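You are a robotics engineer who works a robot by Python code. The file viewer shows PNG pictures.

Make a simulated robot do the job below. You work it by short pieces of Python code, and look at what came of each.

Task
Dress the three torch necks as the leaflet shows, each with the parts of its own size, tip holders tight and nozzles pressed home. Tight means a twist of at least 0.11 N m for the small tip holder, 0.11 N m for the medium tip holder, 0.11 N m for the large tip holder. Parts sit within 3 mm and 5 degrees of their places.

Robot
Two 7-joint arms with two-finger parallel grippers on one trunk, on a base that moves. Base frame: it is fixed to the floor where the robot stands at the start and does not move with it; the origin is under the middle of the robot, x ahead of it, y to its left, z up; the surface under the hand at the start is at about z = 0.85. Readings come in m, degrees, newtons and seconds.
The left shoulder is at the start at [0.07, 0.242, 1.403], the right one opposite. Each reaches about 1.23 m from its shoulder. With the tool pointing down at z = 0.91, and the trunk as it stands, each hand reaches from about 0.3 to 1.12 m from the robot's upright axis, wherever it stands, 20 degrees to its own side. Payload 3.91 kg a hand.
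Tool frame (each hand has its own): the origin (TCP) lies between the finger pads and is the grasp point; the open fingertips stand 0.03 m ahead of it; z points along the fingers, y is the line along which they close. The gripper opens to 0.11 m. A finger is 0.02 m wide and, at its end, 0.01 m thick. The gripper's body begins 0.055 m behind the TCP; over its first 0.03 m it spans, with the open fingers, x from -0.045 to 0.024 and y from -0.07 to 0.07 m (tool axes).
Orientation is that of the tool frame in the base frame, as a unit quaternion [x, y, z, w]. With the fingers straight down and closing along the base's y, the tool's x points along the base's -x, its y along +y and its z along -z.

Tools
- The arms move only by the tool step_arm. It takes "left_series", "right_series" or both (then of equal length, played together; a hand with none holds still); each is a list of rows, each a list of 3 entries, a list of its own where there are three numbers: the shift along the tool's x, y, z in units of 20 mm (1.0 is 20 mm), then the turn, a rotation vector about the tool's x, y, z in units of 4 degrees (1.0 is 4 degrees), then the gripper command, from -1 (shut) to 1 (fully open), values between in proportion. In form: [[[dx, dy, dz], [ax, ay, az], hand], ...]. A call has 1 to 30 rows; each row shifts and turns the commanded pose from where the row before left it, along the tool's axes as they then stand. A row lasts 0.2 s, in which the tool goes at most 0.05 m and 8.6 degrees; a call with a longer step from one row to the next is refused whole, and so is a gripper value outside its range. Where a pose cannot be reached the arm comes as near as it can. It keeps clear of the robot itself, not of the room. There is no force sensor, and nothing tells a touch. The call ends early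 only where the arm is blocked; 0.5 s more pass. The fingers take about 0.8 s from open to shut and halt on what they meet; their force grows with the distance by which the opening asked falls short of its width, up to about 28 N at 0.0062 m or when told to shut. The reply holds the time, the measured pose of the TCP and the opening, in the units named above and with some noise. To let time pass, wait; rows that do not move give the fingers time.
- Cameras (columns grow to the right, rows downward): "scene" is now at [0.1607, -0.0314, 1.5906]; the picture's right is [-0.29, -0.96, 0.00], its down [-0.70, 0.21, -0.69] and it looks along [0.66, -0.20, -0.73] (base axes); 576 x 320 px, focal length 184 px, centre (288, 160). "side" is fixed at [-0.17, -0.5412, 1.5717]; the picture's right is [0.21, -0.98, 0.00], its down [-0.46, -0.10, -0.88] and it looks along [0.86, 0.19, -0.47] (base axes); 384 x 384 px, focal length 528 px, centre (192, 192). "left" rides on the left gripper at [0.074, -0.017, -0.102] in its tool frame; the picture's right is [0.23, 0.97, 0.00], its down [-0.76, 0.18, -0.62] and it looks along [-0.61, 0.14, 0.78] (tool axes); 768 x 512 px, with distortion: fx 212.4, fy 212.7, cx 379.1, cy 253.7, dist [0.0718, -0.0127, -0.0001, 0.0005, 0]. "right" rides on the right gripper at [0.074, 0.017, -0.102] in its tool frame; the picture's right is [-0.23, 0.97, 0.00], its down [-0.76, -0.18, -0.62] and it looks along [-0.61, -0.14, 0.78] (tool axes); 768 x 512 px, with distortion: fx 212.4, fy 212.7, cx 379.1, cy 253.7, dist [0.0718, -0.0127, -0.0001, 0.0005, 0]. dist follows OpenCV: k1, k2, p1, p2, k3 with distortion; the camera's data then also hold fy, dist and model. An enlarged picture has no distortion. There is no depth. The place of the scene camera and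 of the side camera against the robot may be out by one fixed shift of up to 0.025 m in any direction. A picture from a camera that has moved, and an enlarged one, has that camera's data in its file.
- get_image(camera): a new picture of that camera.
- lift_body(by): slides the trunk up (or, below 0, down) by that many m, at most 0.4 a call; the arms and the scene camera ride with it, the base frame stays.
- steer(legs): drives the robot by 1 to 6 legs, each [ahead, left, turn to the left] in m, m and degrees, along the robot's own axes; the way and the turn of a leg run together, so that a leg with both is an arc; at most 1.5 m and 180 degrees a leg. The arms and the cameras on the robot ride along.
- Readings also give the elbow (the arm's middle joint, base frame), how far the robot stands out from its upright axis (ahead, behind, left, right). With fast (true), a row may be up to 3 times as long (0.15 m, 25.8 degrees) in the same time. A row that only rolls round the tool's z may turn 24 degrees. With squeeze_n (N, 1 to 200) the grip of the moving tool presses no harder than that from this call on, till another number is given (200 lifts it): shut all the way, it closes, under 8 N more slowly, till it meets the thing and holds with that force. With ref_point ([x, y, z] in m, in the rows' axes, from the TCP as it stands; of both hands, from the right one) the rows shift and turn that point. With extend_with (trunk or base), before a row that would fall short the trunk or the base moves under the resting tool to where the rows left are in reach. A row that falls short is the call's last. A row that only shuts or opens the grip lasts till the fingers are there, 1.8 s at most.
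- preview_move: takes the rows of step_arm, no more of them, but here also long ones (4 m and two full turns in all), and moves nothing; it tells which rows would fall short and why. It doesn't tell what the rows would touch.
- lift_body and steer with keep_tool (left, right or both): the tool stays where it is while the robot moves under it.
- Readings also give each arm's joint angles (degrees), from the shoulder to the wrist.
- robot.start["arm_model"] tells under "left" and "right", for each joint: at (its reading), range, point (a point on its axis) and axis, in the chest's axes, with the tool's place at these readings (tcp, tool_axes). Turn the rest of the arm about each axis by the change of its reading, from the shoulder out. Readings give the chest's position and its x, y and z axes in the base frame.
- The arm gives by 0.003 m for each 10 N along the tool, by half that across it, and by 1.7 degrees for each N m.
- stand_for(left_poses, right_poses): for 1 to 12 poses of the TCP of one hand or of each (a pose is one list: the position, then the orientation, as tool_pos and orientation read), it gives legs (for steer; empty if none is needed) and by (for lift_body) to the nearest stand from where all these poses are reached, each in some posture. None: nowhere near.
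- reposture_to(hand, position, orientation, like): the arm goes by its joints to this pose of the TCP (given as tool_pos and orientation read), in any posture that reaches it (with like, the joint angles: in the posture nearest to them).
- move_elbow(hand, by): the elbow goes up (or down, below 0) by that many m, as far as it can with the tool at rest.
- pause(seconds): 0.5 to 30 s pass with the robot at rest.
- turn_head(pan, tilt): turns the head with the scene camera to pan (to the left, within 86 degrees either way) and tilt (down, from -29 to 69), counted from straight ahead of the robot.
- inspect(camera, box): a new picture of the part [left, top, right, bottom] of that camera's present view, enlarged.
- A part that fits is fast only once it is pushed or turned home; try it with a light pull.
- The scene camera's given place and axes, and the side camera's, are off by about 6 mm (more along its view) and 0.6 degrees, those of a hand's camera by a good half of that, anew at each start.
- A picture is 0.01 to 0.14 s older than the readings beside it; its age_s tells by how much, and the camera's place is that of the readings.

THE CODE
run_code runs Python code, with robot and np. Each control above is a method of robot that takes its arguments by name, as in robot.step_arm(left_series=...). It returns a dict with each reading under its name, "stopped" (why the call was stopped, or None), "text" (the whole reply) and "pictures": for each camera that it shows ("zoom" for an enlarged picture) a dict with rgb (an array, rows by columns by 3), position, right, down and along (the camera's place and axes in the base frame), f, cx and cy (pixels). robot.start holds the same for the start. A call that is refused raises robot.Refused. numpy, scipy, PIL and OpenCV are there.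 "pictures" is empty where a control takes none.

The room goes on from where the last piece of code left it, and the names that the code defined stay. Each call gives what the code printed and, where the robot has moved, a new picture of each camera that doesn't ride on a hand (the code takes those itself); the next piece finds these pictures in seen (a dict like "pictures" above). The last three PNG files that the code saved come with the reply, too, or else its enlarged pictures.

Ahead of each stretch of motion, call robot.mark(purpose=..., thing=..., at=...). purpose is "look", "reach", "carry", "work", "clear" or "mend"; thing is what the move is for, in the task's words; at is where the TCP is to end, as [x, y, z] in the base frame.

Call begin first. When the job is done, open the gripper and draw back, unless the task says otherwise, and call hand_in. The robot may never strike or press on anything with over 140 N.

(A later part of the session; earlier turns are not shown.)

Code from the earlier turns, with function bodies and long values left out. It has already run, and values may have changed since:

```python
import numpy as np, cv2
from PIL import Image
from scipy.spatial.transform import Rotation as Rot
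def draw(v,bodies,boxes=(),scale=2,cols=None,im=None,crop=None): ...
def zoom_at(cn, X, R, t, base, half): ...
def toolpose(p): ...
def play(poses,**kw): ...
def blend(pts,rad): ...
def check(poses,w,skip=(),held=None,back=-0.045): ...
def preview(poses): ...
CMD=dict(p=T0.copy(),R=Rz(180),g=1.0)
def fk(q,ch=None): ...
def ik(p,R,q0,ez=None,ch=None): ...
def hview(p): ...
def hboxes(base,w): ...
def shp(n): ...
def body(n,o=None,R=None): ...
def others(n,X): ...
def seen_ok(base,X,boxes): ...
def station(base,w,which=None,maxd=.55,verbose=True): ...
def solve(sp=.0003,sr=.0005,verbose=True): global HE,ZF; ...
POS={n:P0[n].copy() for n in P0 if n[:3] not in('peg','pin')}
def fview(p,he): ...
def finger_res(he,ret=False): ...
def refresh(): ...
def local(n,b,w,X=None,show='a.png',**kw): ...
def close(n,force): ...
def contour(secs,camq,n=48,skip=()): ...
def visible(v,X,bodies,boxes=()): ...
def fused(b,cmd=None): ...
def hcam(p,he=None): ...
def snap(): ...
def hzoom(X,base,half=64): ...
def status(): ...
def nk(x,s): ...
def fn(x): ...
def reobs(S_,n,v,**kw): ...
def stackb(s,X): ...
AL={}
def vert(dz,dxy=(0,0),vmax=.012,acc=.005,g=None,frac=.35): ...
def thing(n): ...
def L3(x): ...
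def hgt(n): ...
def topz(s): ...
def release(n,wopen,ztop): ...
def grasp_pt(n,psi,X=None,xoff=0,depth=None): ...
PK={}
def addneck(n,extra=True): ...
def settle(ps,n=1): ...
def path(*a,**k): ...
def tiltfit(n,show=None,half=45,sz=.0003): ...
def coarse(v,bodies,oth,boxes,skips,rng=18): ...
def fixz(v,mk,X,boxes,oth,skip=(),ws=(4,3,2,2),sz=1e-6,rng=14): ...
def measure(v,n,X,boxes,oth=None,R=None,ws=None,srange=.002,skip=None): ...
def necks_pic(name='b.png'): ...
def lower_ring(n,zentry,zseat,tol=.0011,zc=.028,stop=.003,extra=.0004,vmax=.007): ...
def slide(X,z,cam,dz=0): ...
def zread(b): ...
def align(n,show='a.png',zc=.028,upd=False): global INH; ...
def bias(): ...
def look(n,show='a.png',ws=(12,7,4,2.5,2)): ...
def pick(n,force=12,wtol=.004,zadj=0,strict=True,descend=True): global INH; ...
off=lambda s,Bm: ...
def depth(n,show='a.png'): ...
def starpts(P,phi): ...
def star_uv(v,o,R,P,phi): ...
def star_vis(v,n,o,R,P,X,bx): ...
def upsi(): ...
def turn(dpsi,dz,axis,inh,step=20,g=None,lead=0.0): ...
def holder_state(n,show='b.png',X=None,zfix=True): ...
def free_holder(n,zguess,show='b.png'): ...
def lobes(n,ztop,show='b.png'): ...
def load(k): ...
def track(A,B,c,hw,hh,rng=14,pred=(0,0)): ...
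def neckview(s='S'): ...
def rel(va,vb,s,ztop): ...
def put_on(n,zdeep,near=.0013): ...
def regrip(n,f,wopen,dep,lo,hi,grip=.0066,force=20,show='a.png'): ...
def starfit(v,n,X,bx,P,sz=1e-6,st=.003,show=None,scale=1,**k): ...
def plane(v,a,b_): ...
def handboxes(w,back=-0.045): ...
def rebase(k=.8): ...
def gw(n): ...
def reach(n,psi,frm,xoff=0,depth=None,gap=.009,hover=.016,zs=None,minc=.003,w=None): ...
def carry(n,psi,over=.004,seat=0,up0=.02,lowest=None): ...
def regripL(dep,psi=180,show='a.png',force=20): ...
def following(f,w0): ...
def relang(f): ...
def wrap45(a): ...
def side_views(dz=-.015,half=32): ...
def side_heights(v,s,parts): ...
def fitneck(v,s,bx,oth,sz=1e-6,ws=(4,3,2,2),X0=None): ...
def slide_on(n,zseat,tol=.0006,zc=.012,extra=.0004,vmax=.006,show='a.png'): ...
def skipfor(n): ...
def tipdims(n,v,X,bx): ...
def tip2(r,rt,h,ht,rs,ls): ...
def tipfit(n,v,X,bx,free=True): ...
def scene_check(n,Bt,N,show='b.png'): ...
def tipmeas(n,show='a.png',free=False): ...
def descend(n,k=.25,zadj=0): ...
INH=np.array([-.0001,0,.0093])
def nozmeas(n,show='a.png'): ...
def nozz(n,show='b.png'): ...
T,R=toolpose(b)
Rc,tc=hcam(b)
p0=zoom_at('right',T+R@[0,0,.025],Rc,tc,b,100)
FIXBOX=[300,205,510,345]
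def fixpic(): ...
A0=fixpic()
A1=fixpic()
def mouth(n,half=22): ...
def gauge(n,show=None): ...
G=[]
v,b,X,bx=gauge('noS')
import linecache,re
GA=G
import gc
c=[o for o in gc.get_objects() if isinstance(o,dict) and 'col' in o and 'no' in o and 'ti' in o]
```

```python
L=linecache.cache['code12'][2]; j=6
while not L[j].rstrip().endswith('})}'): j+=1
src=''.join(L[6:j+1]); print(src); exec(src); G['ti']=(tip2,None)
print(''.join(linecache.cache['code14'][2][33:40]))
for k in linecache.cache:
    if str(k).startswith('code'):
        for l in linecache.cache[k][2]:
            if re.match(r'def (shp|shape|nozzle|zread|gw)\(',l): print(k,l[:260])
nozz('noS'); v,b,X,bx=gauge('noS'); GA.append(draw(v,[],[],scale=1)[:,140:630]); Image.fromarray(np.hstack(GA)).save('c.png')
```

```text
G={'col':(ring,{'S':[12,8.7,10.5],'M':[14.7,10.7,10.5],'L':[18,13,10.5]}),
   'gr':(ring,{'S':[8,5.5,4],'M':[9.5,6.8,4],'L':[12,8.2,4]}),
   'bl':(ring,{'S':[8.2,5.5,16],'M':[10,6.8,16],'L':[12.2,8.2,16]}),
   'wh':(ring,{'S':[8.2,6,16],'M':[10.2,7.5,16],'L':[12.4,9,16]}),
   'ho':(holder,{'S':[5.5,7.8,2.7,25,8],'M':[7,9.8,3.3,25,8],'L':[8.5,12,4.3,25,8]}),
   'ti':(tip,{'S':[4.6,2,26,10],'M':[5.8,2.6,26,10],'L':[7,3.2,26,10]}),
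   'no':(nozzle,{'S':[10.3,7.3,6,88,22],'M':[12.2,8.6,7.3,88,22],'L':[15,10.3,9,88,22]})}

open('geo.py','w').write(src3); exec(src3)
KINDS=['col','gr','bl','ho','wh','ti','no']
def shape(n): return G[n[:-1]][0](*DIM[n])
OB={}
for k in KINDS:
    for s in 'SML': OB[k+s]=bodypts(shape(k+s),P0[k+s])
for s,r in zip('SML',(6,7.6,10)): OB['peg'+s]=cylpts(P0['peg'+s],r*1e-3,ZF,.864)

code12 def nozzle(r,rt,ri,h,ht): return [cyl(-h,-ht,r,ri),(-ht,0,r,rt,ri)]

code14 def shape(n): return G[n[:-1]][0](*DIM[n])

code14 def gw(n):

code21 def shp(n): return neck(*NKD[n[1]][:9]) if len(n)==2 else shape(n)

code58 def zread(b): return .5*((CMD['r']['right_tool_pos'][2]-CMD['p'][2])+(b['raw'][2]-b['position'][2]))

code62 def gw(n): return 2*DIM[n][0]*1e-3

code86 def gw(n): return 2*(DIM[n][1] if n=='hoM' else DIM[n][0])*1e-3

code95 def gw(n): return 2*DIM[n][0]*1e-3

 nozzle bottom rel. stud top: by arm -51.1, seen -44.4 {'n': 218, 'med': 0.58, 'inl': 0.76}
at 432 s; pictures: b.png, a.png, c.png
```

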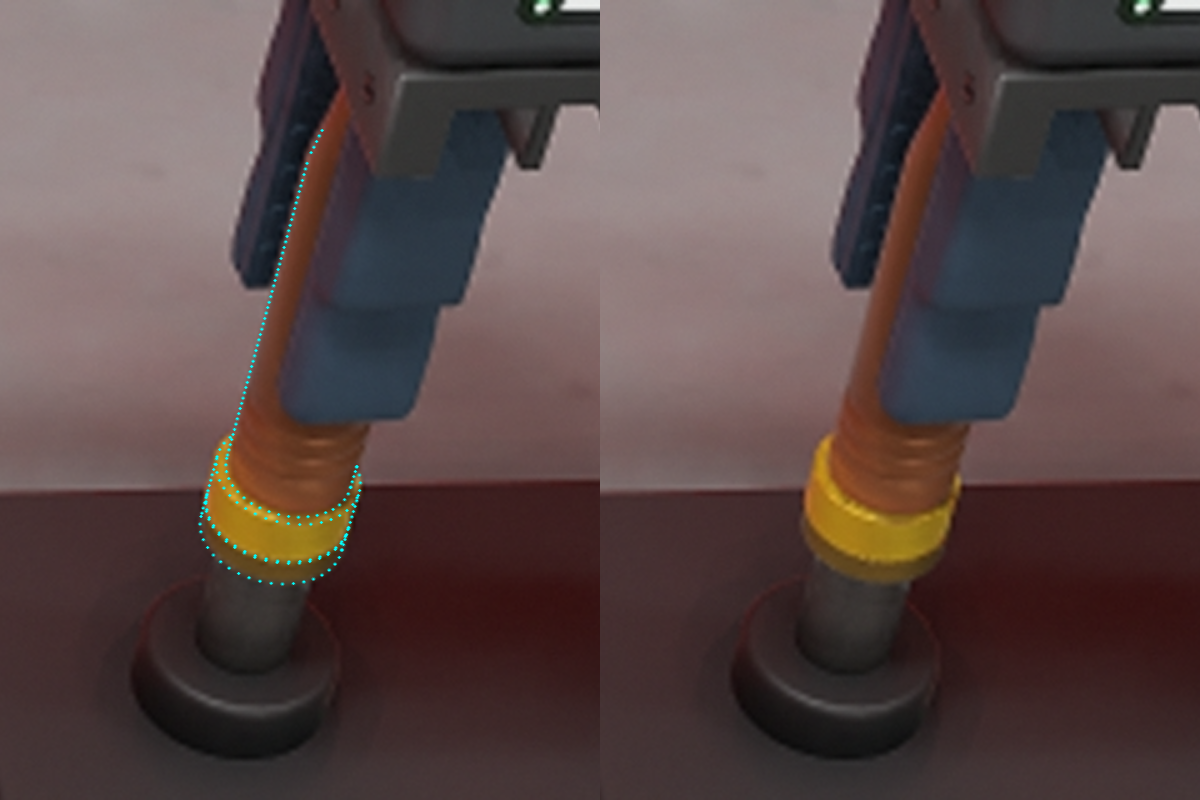

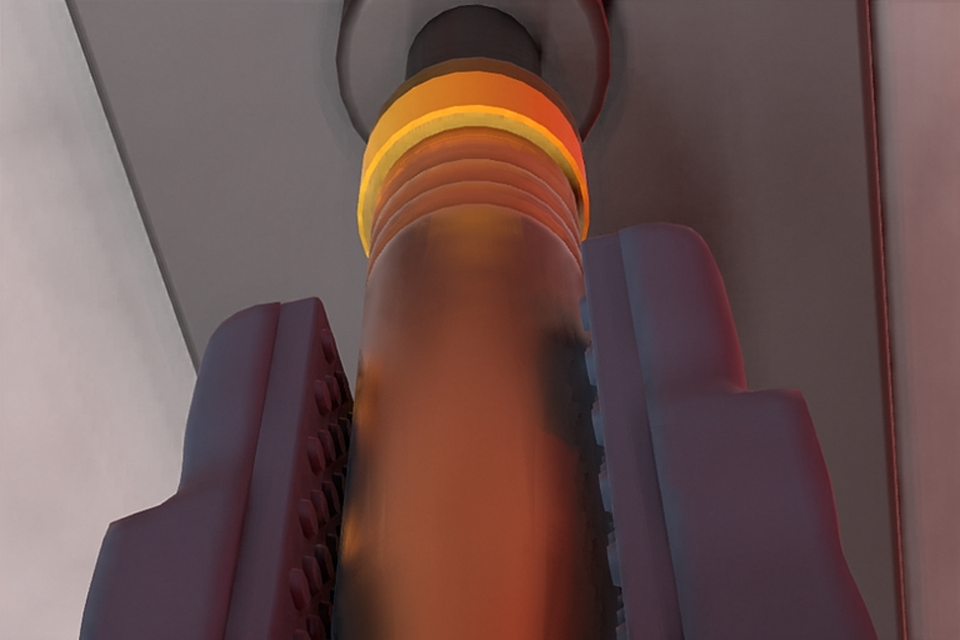

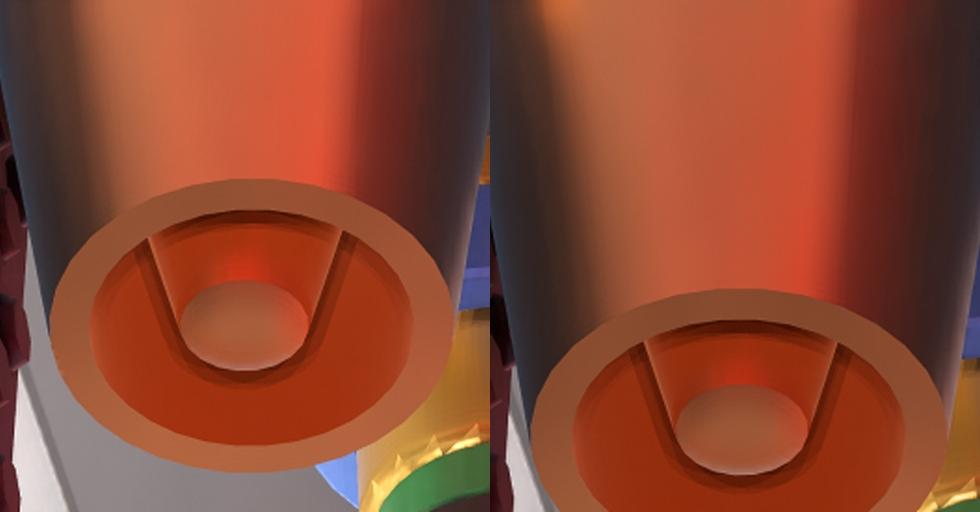

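```python
INH=INH+[0,0,-.0055]
robot.mark(purpose='work',thing='light pull on the small nozzle',at=L3(CMD['p']+[0,0,.007]))
v,b,X,bx=gauge('noS'); GA=[draw(v,[],[],scale=1)[:,140:630]]
play(vert(.0087,vmax=.003,acc=.002)); status(); nozz('noS')
v,b,X,bx=gauge('noS'); GA.append(draw(v,[],[],scale=1)[:,140:630]); Image.fromarray(np.hstack(GA)).save('c.png')
```

```text
t=432.6 cmd [ 0.7138 -0.4453  0.985 ] psi 76.0 | read [ 0.2 -0.2 -2.3] cam [ 0.9 -1.1 -2.2] rot [0.19 0.21 0.26] w 0.0209 j [  80   66 -101  104  -99   71  -36]
 nozzle bottom rel. stud top: by arm -45.8, seen -44.0 {'n': 230, 'med': 0.65, 'inl': 0.69}
at 433 s; pictures: scene, side, b.png, a.png, c.png
```

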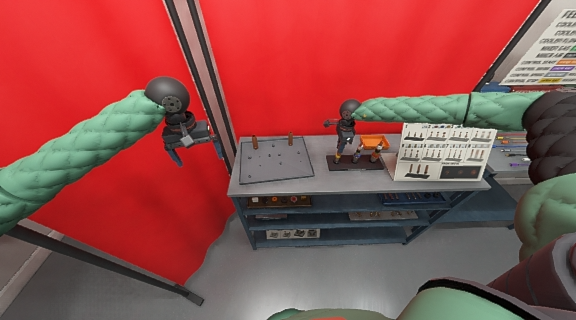

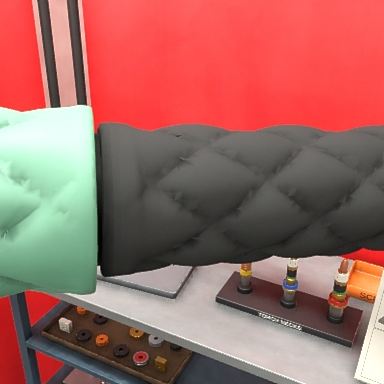

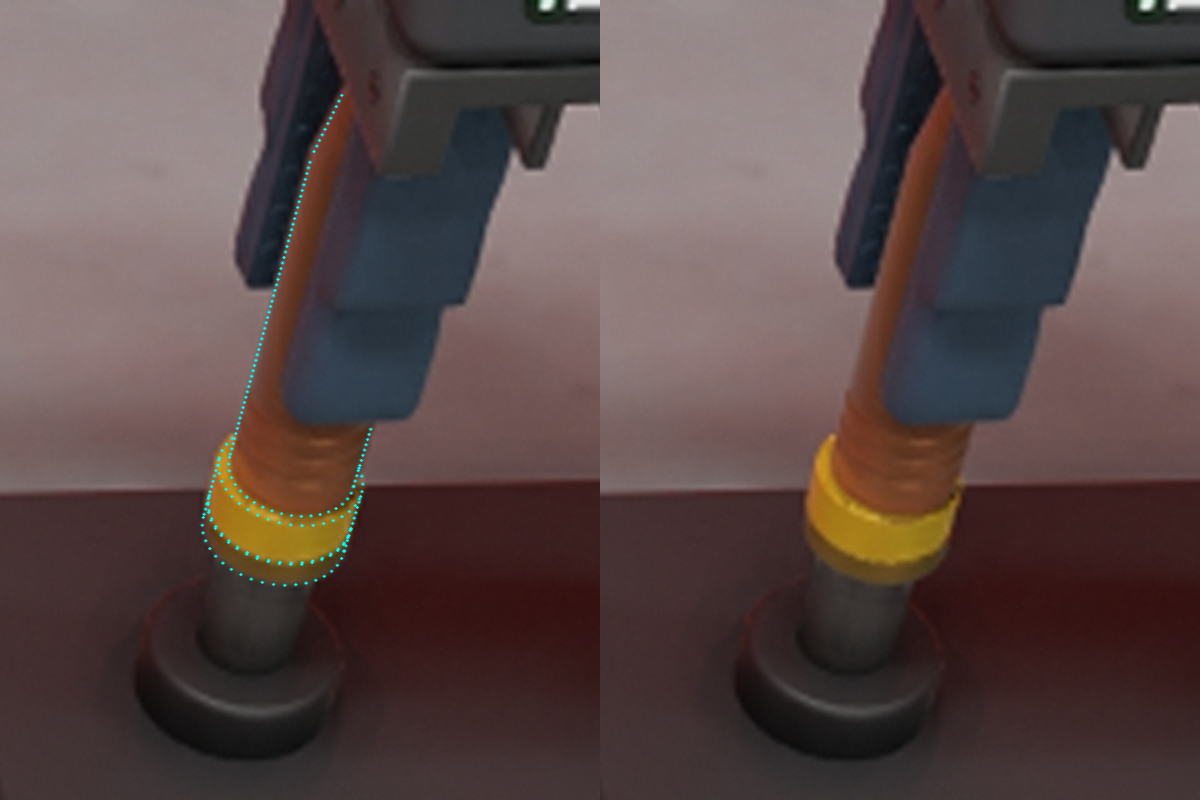

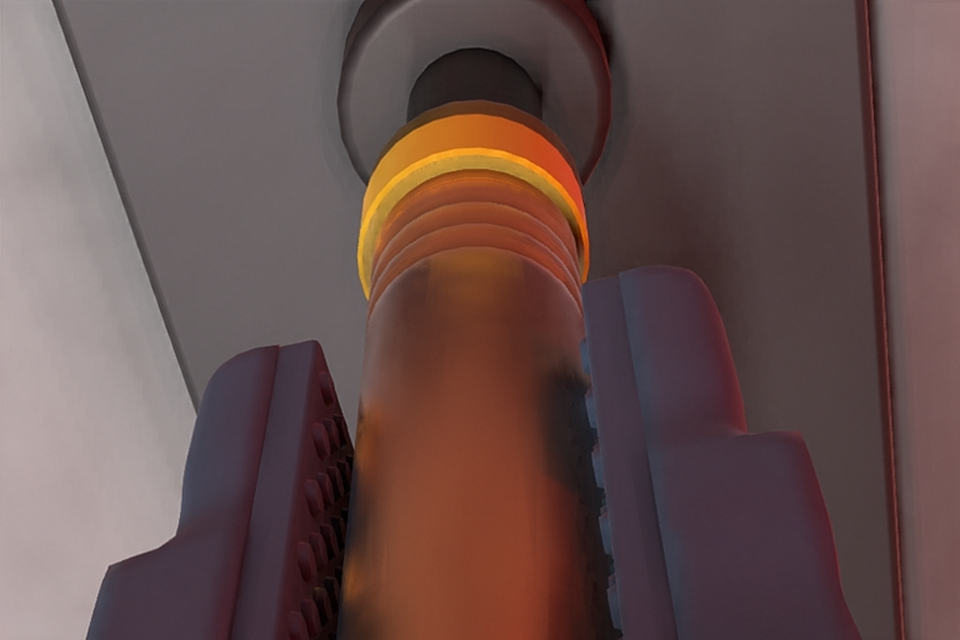

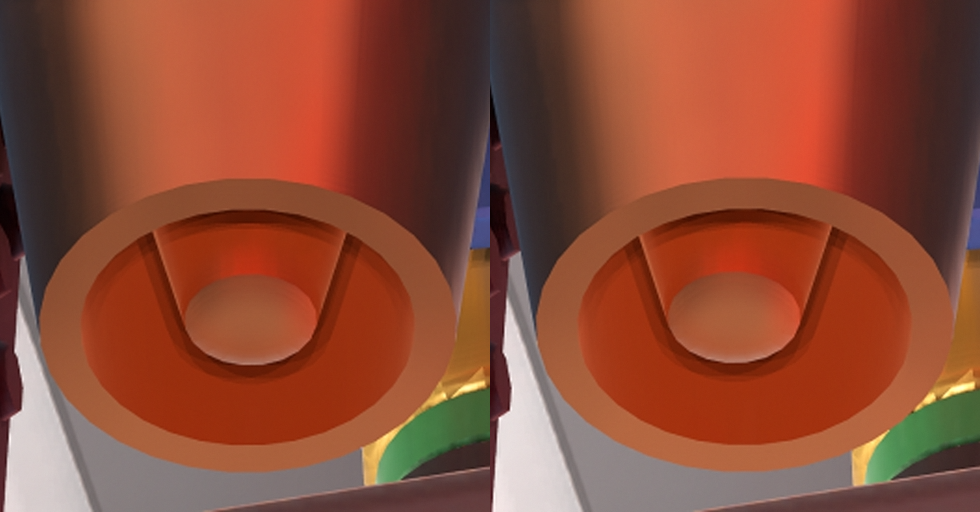

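```python
release('noS',gw('noS')+.012,POS['nS'][2]+.044)
reach('noM',76,'S',gap=.012); necks_pic('b.png')
```

```text
reach noM rows 14 zs 1.058 0.012 clear (np.float64(0.0171), 'noM', 2, 8) (np.float64(0.0058), 'noS', 0, 0) at grasp (np.float64(0.0322), 'wall', 0) every row is in reach
t=437.1 cmd [ 0.926  -0.2617  0.9897] psi 76.0 | read [-1.3 -0.1  0.3] cam [-0.6 -1.2 -0.6] rot [-0.28 -0.13  0.24] w 0.036 j [ 80  37 -98  75 -95  75 -37]
  noM seen-POS [ 1.    1.07 -0.23] free z -0.67 in tool [ 1.47  0.56 46.23] {'n': 265, 'med': 0.39, 'inl': 0.96}
at 437 s; pictures: scene, side, a.png, b.png
```

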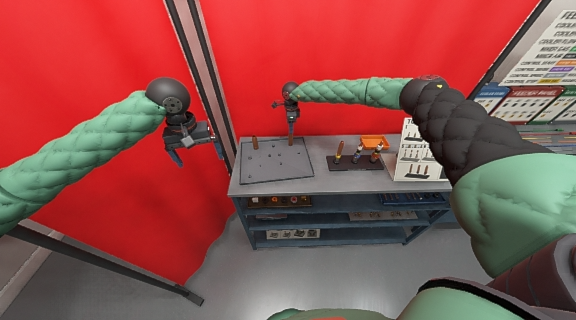

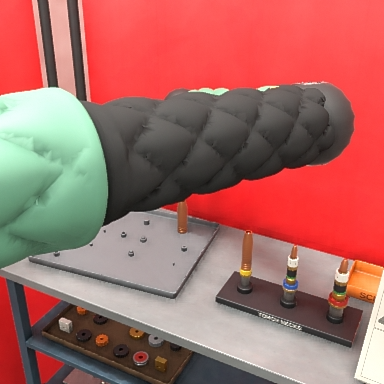

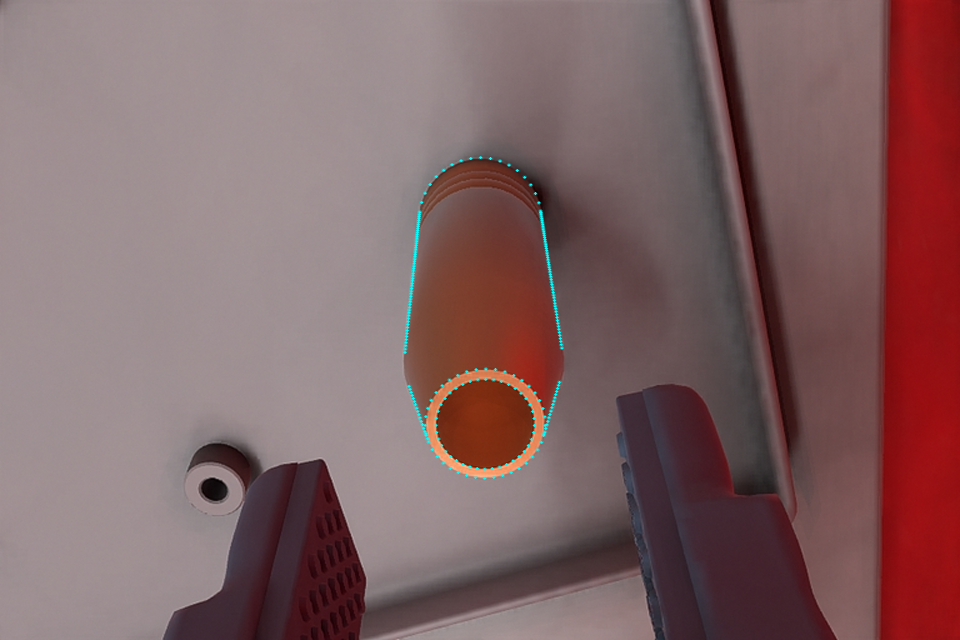

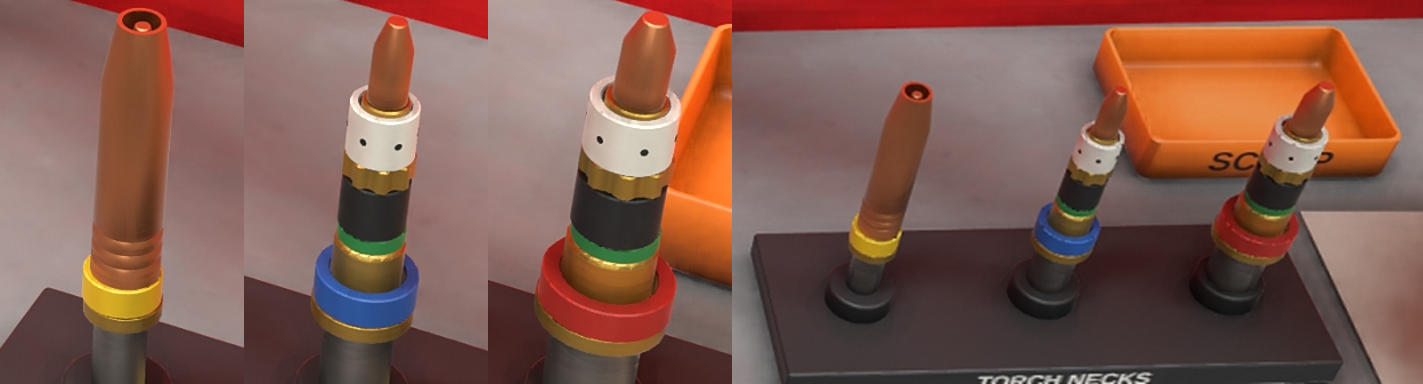

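```python
e=descend('noM',k=.3)
if abs(e[1])<.0013 and abs(e[0])<.0025 and PK['ok']: pick('noM',force=15,descend=False)
```

```text
t=438.9 cmd [ 0.9267 -0.261   0.9235] psi 76.0 | read [ 0.1 -0.5  1.4] cam [ 0.2 -0.7  0.2] rot [-0.32 -0.06  0.2 ] w 0.036 j [ 76  35 -98  71 -96  71 -38]
  noM seen-POS [ 0.02  1.19 -0.94] free z -1.39 in tool [  1.07  -0.22 -19.23] {'n': 259, 'med': 0.44, 'inl': 0.86}
t=438.9 cmd [ 0.9267 -0.261   0.9235] psi 76.0 | read [ 0.1 -0.5  1.4] cam [ 0.2 -0.7  0.2] rot [-0.32 -0.06  0.2 ] w 0.036 j [ 76  35 -98  71 -96  71 -38]
  noM seen-POS [ 0.02  1.18 -0.95] free z -1.41 in tool [  1.06  -0.22 -19.22] {'n': 259, 'med': 0.46, 'inl': 0.85}
closed: w 0.0256 expected 0.0246 t 439.9
 in hand [  1.06   0.   -19.22]
at 440 s; pictures: scene, side, a.png
```

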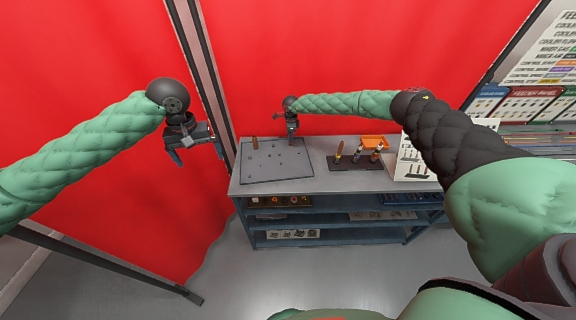

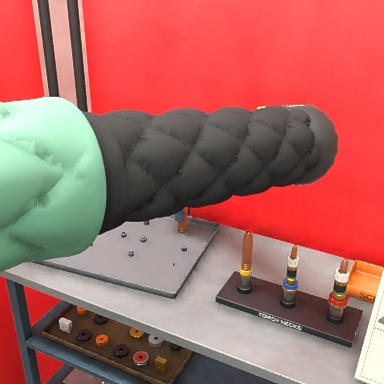

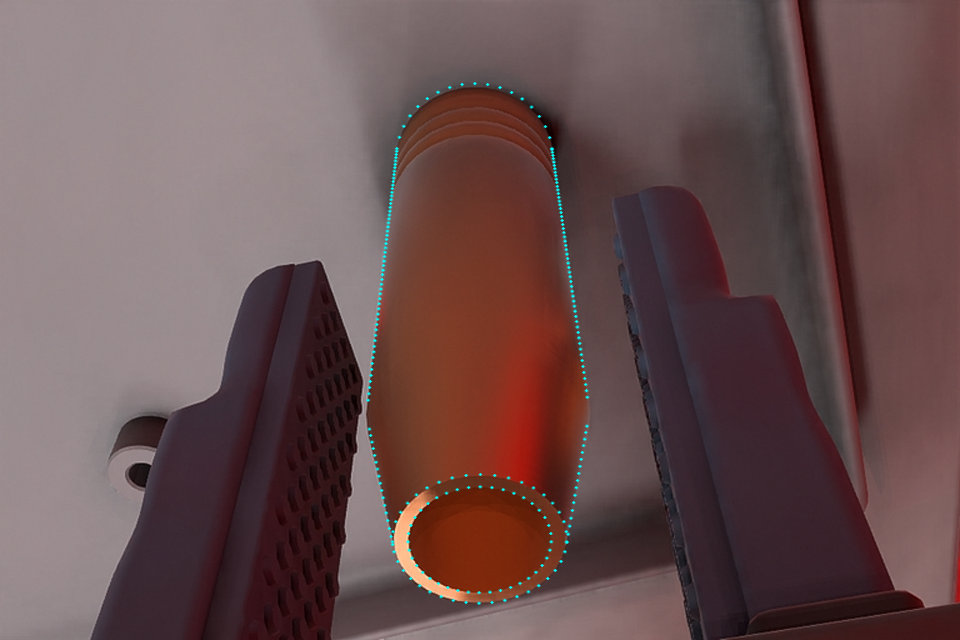

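```python
def nozmeas(n,show='a.png',scene=True):
    s=n[-1]; align(n,zc=.005,show=None); b=AL['b']; R=AL['R']; bx=hboxes(b,CMD['r']['right_gripper_width']); N=AL['N']; X=AL['Y']
    x=tiltfit(n,half=80); Bt=body(n,X+x[:3],Rot.from_rotvec(R[:,0]*x[3]+R[:,1]*x[4]).as_matrix()); bot=Bt[1]+Bt[2]@[0,0,-hgt(n)]
    if show: Image.fromarray(draw(AL['vn'],[Bt,body('n'+s,N)]+stackb(s,N),bx,scale=1.25)).save(show)
    d=(N-bot)[:2]; print(' hand: neck-mouth',np.round(d*1e3,2),'tool',np.round(d@R[:2,:2]*1e3,2),'height %.1f'%((bot[2]-N[2])*1e3))
    if scene:
        e=scene_check(n,Bt,N); u=np.array([-.61,-.79]) if np.linalg.norm(e)<1e-9 else e/np.linalg.norm(e)
        A=np.array([R[:2,1]/.15,R[:2,0]/.45,u/.25]); y=np.array([d@R[:2,1]/.15,d@R[:2,0]/.45,(d-e)@u/.25]); d=np.linalg.lstsq(A,y,rcond=None)[0]
        print(' BOTH',np.round(d*1e3,2))
    return d,bot[2]-N[2]
carry('noM',76,over=.004,seat=POS['nM'][2]-.044,up0=.04); d1,h1=nozmeas('noM')
```

```text
carry noM rows 16 zs 1.094 (np.float64(0.0205), 'noS', 8, 8) (np.float64(0.004), 'tiM', 8, 11) every row is in reach
t=443.9 cmd [ 0.6888 -0.5396  1.08  ] psi 76.0 | read [ 0.3 -1.5 -1.6] cam [ 0.  -1.4 -1.1] rot [-0.12  0.04  0.24] w 0.0256 j [ 86  76 -98 106 -95  78 -45]
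 part in tool [  0.81   0.05 -19.22] free [  1.22   0.2  -19.76] {'n': 153, 'med': 0.46, 'inl': 0.74} 
 neck-POS [0.18 0.46 0.55] free z 0.23 read 1.36 {'n': 156, 'med': 0.38, 'inl': 0.89}
 OFFSET [0.18 0.67] (tool) [0.69 0.02] bottom over stud top 45.2
 tilt about tool x,y [ 0.1 -0.2] top shift [ 0.01 -0.01  0.  ] bottom shift [-0.29 -0.11  0.  ] {'n': 200, 'med': 0.6, 'inl': 0.67}
 hand: neck-mouth [0.35 0.93] tool [0.99 0.12] height 45.2
 scene: part is 0.58 mm along [-0.7  -0.71] from the hand-camera estimate; dz -0.66 {'n': 269, 'med': 0.4, 'inl': 0.74} {'n': 73, 'med': 0.42, 'inl': 0.75}
 BOTH [0.49 1.37]
at 444 s; pictures: scene, side, a.png, b.png
```

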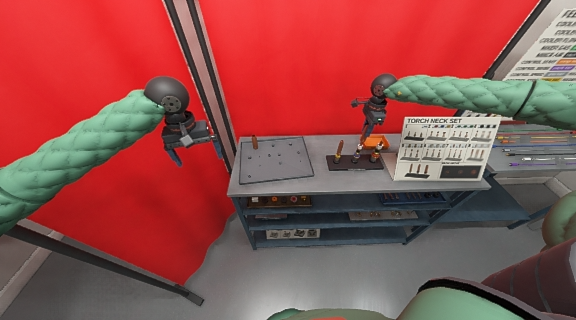

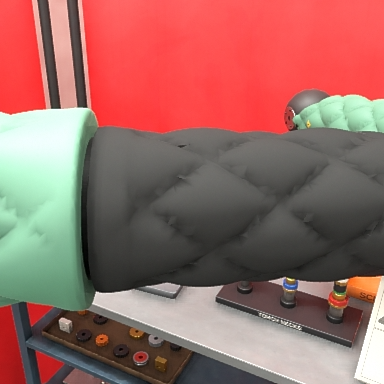

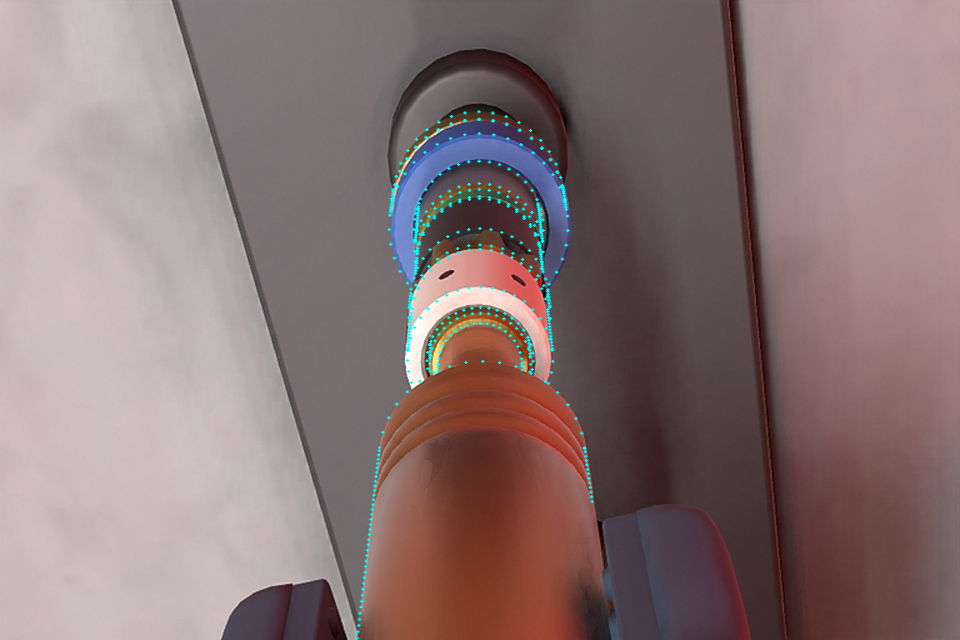

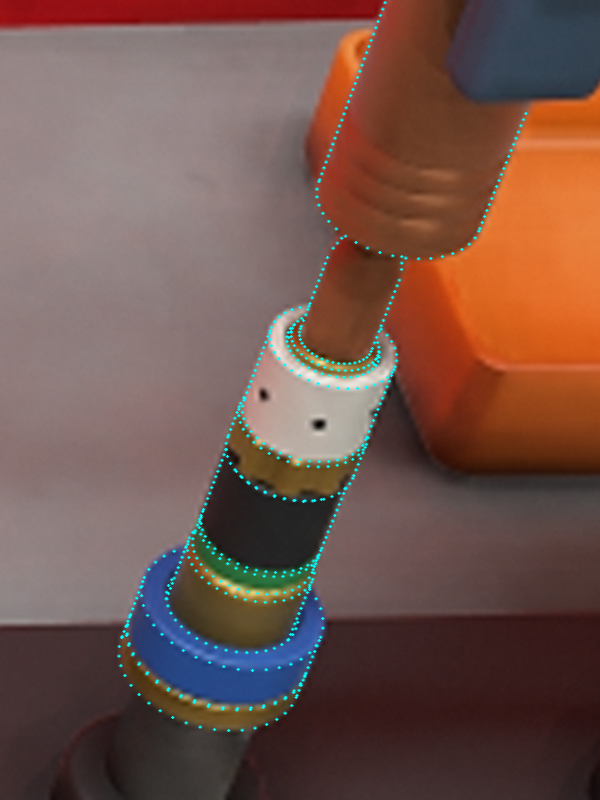

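```python
play(vert(.0183-h1,d1*.9,vmax=.010,acc=.005,frac=.3)); status(); d2,h2=nozmeas('noM')
```

```text
t=445.4 cmd [ 0.6892 -0.5383  1.0532] psi 76.0 | read [ 0.2 -0.9 -0.7] cam [ 1.3 -0.  -0.9] rot [0.01 0.01 0.12] w 0.0256 j [ 84  75 -99 105 -96  76 -45]
 part in tool [  0.78  -0.   -19.22] free [  1.22   0.16 -19.77] {'n': 161, 'med': 0.43, 'inl': 0.7} 
 neck-POS [-0.39  1.    0.23] free z -0.01 read 0.79 {'n': 114, 'med': 0.31, 'inl': 0.88}
 OFFSET [-0.77  0.03] (tool) [-0.15 -0.75] bottom over stud top 18.6
 tilt about tool x,y [ 0.1 -0.1] top shift [-0.1   0.04  0.18] bottom shift [-0.26 -0.16  0.18] {'n': 201, 'med': 0.44, 'inl': 0.72}
 hand: neck-mouth [-0.55  0.25] tool [ 0.11 -0.59] height 18.4
 scene: part is 0.14 mm along [-0.7  -0.71] from the hand-camera estimate; dz -0.75 {'n': 188, 'med': 0.48, 'inl': 0.75} {'n': 93, 'med': 0.96, 'inl': 0.54}
 BOTH [-0.52  0.36]
at 445 s; pictures: scene, side, a.png, b.png
```

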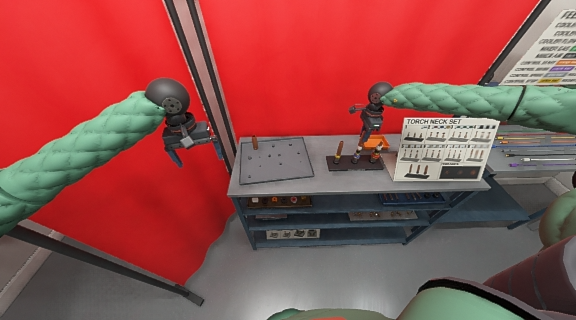

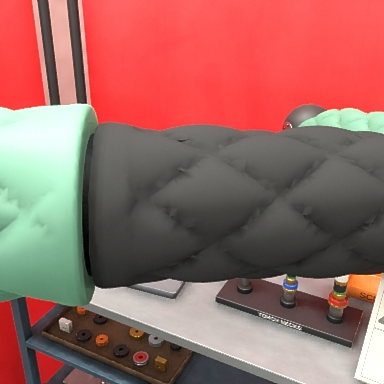

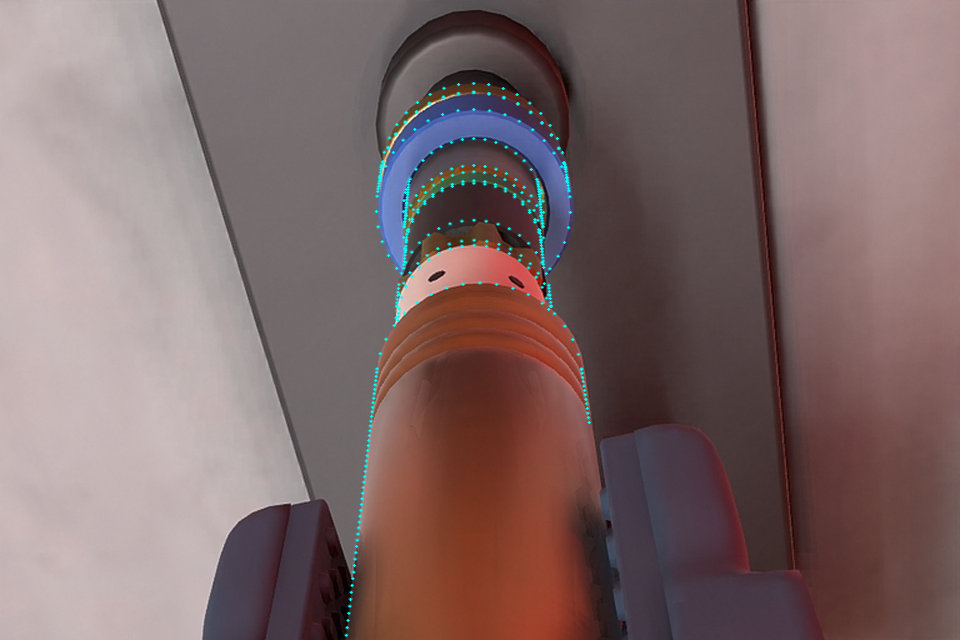

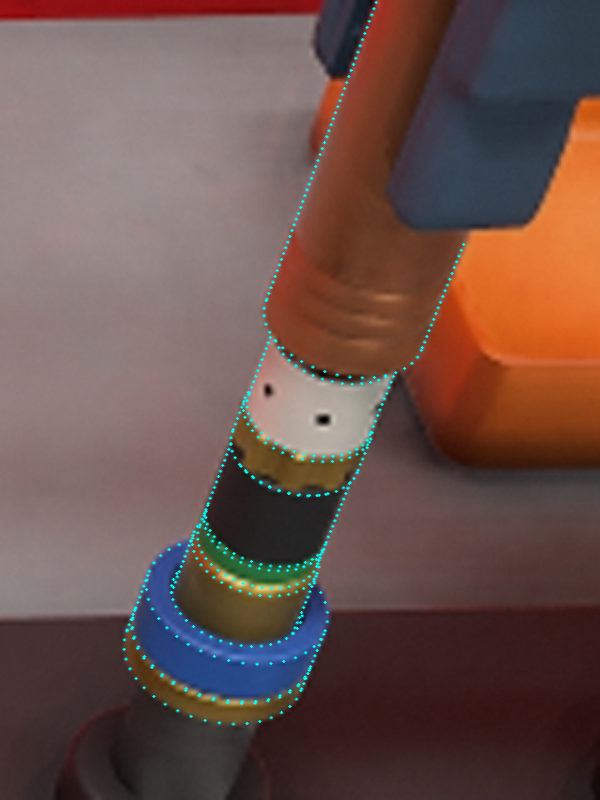

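```python
def nozdown(n,d,h):
    play(vert(-.009,d,vmax=.002,acc=.002,frac=.12)); b=status(); zr=zread(b); print('give %.1f'%(zr*1e3))
    if zr>.0016: nozmeas(n); return False
    play(vert(-.029-(h-.009),vmax=.007,acc=.003)); b=status(); print('give %.1f'%(zread(b)*1e3)); nozz(n); return True
nozdown('noM',np.array([-.0003,.0003]),h2)
```

```text
t=446.8 cmd [ 0.6889 -0.538   1.0442] psi 76.0 | read [-0.8 -1.3 -0.6] cam [ 0.3 -1.2  0.2] rot [-0.05  0.04  0.26] w 0.0256 j [ 83  74 -99 105 -96  75 -45]
give -0.2
t=448.8 cmd [ 0.6889 -0.538   1.0058] psi 76.0 | read [ 0.3 -0.9 -0.7] cam [-0.6  0.  -0.2] rot [-0.05  0.09  0.21] w 0.0256 j [  80   73 -100  103  -98   72  -45]
give -0.4
 nozzle bottom rel. stud top: by arm -29.0, seen -30.5 {'n': 307, 'med': 0.53, 'inl': 0.79}
at 449 s; pictures: scene, side, b.png, a.png
```

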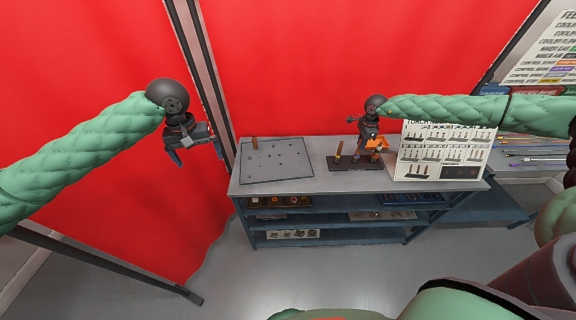

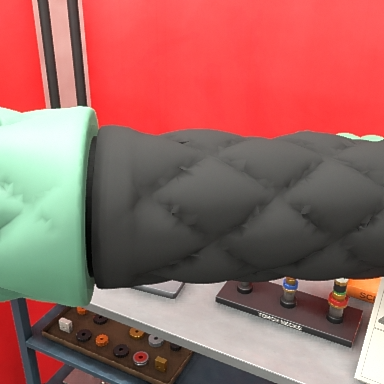

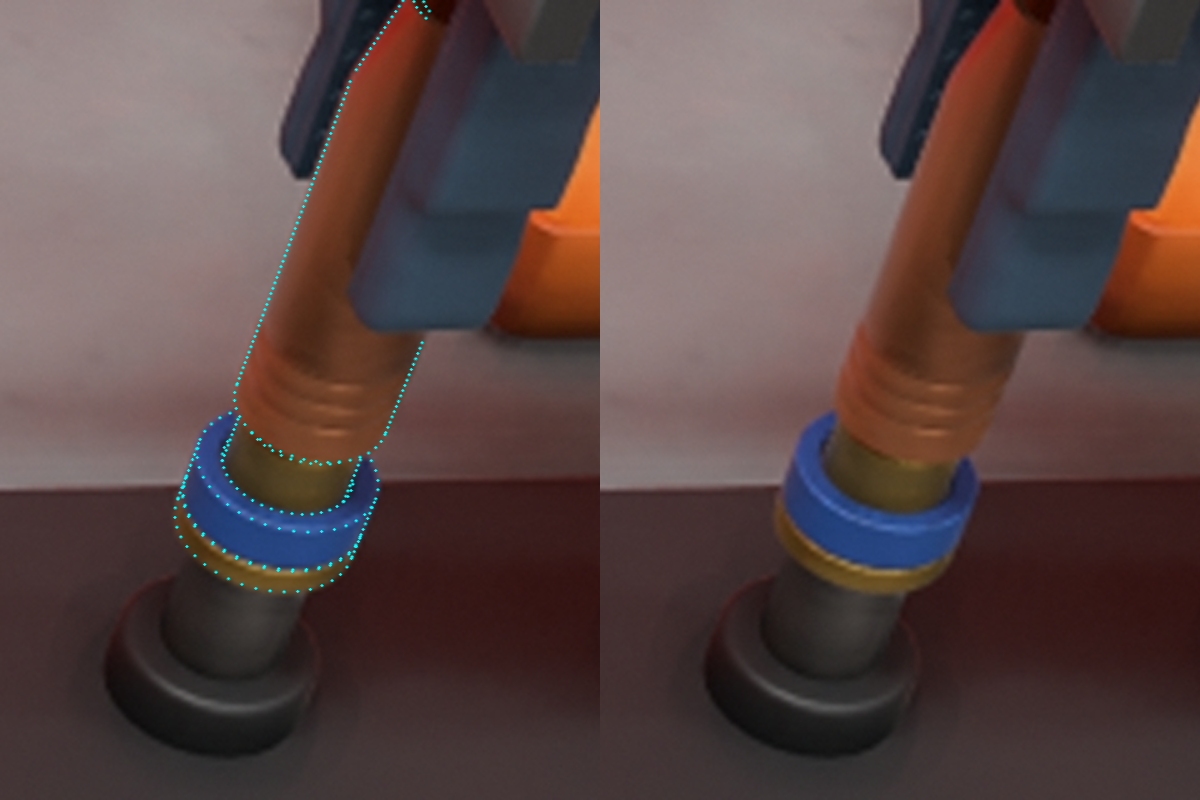

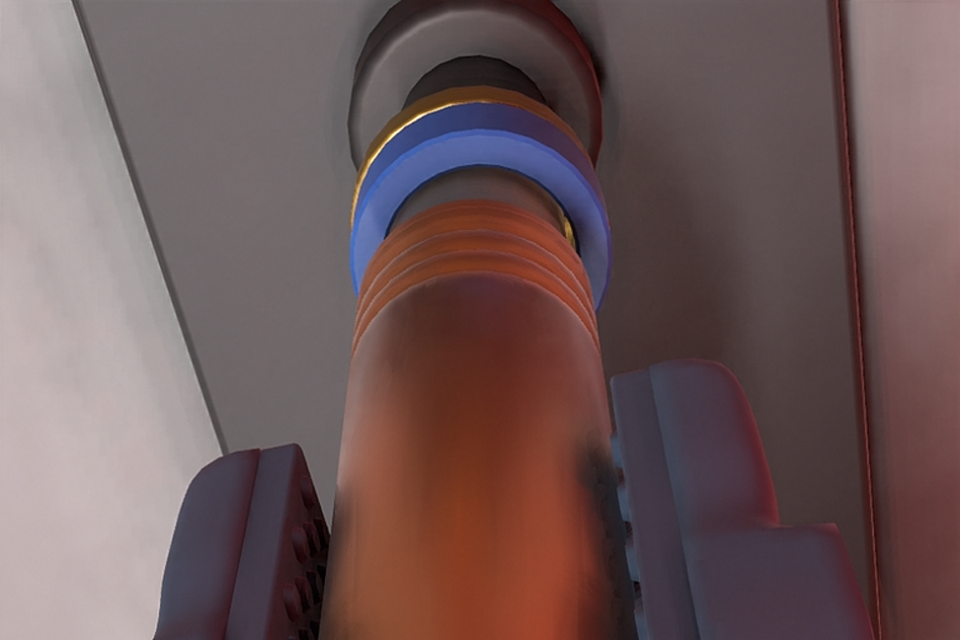

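```python
def gpic(n):
    v,b,X,bx=gauge(n); return draw(v,[],[],scale=1)[:,110:660]
robot.mark(purpose='work',thing='press the medium nozzle home',at=L3(CMD['p']+[0,0,-.0145]))
play(vert(-.0145-.0075,vmax=.003,acc=.002),squeeze_n=200); status(); nozz('noM'); GA=[gpic('noM')]; Image.fromarray(GA[0]).save('c.png')
```

```text
t=450.8 cmd [ 0.6889 -0.538   0.9838] psi 76.0 | read [-0.1 -1.8  7.8] cam [ 1.  -0.3  7.8] rot [-0.02  0.06  0.19] w 0.0253 j [  79   73 -100  102  -98   71  -45]
 nozzle bottom rel. stud top: by arm -42.8, seen -44.5 {'n': 255, 'med': 0.55, 'inl': 0.74}
at 451 s; pictures: scene, side, b.png, a.png, c.png
```

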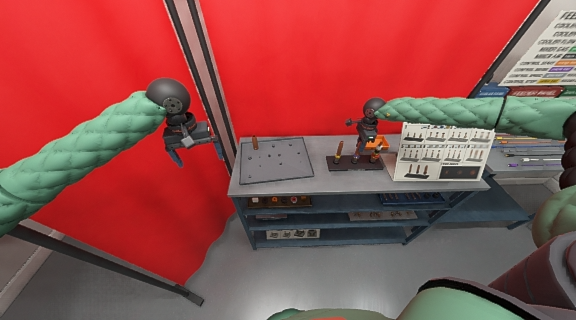

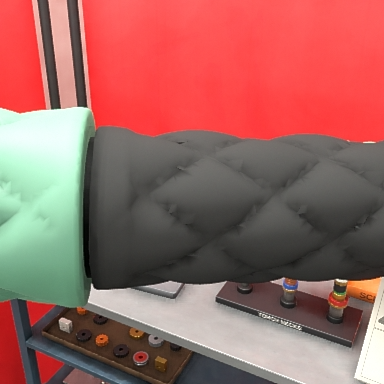

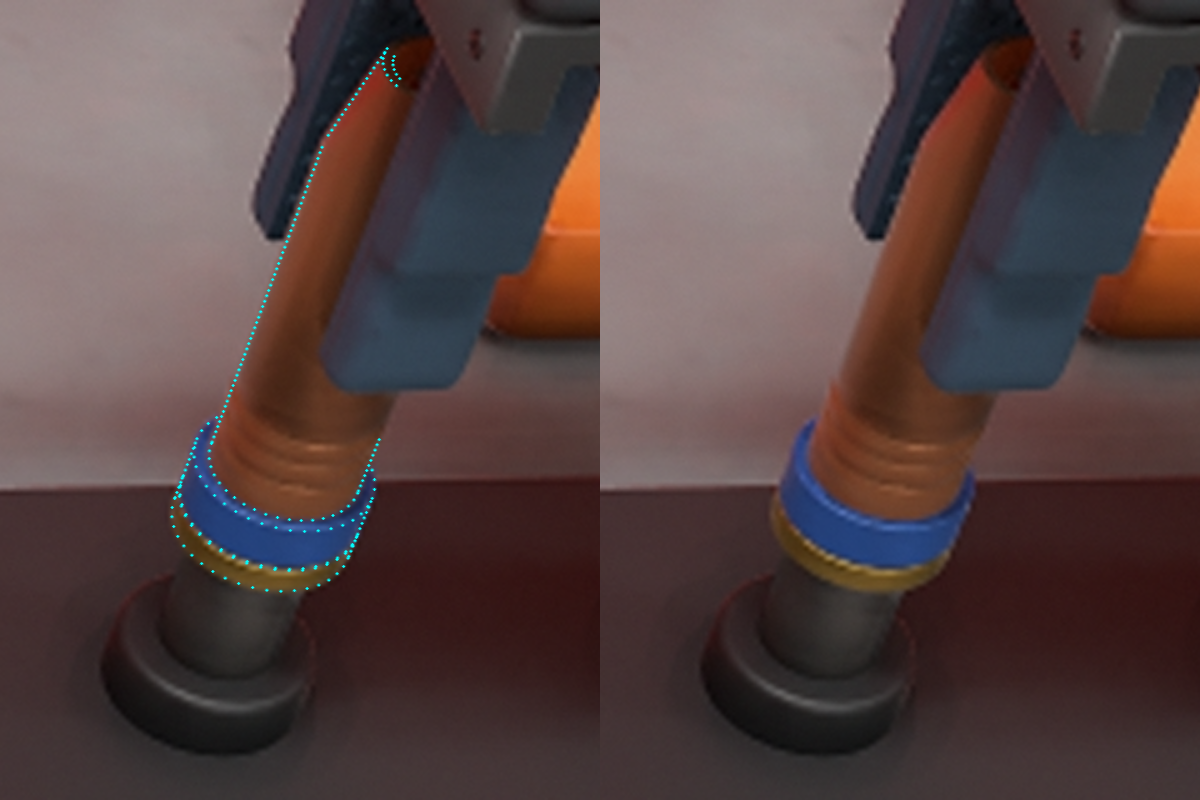

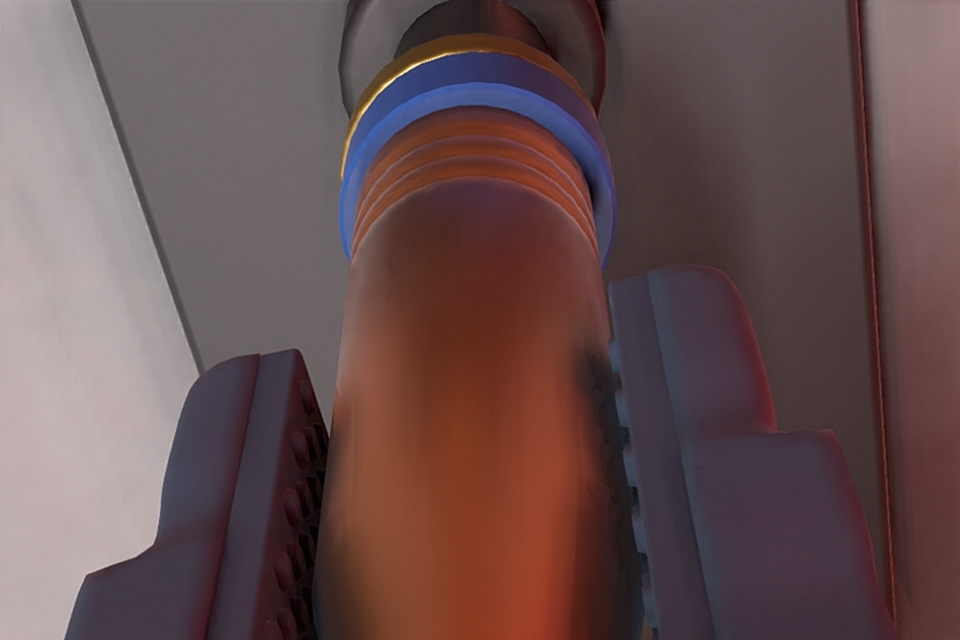

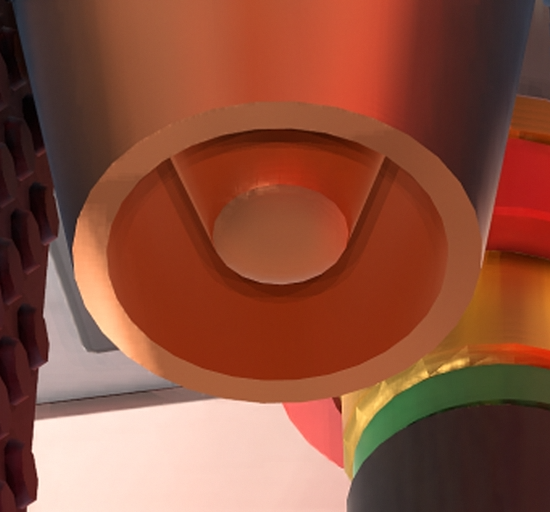

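```python
robot.mark(purpose='work',thing='light pull on the medium nozzle',at=L3(CMD['p']+[0,0,.008]))
play(vert(.0098,vmax=.003,acc=.002)); status(); nozz('noM'); GA.append(gpic('noM')); Image.fromarray(np.hstack(GA)).save('c.png')
```

```text
t=452.3 cmd [ 0.6889 -0.538   0.9936] psi 76.0 | read [-0.2 -1.7 -2.1] cam [ 0.9 -0.3 -2. ] rot [ 0.02 -0.01  0.18] w 0.0253 j [  81   73 -102  103  -98   70  -45]
 nozzle bottom rel. stud top: by arm -42.8, seen -44.4 {'n': 275, 'med': 0.55, 'inl': 0.75}
at 452 s; pictures: scene, side, b.png, a.png, c.png
```

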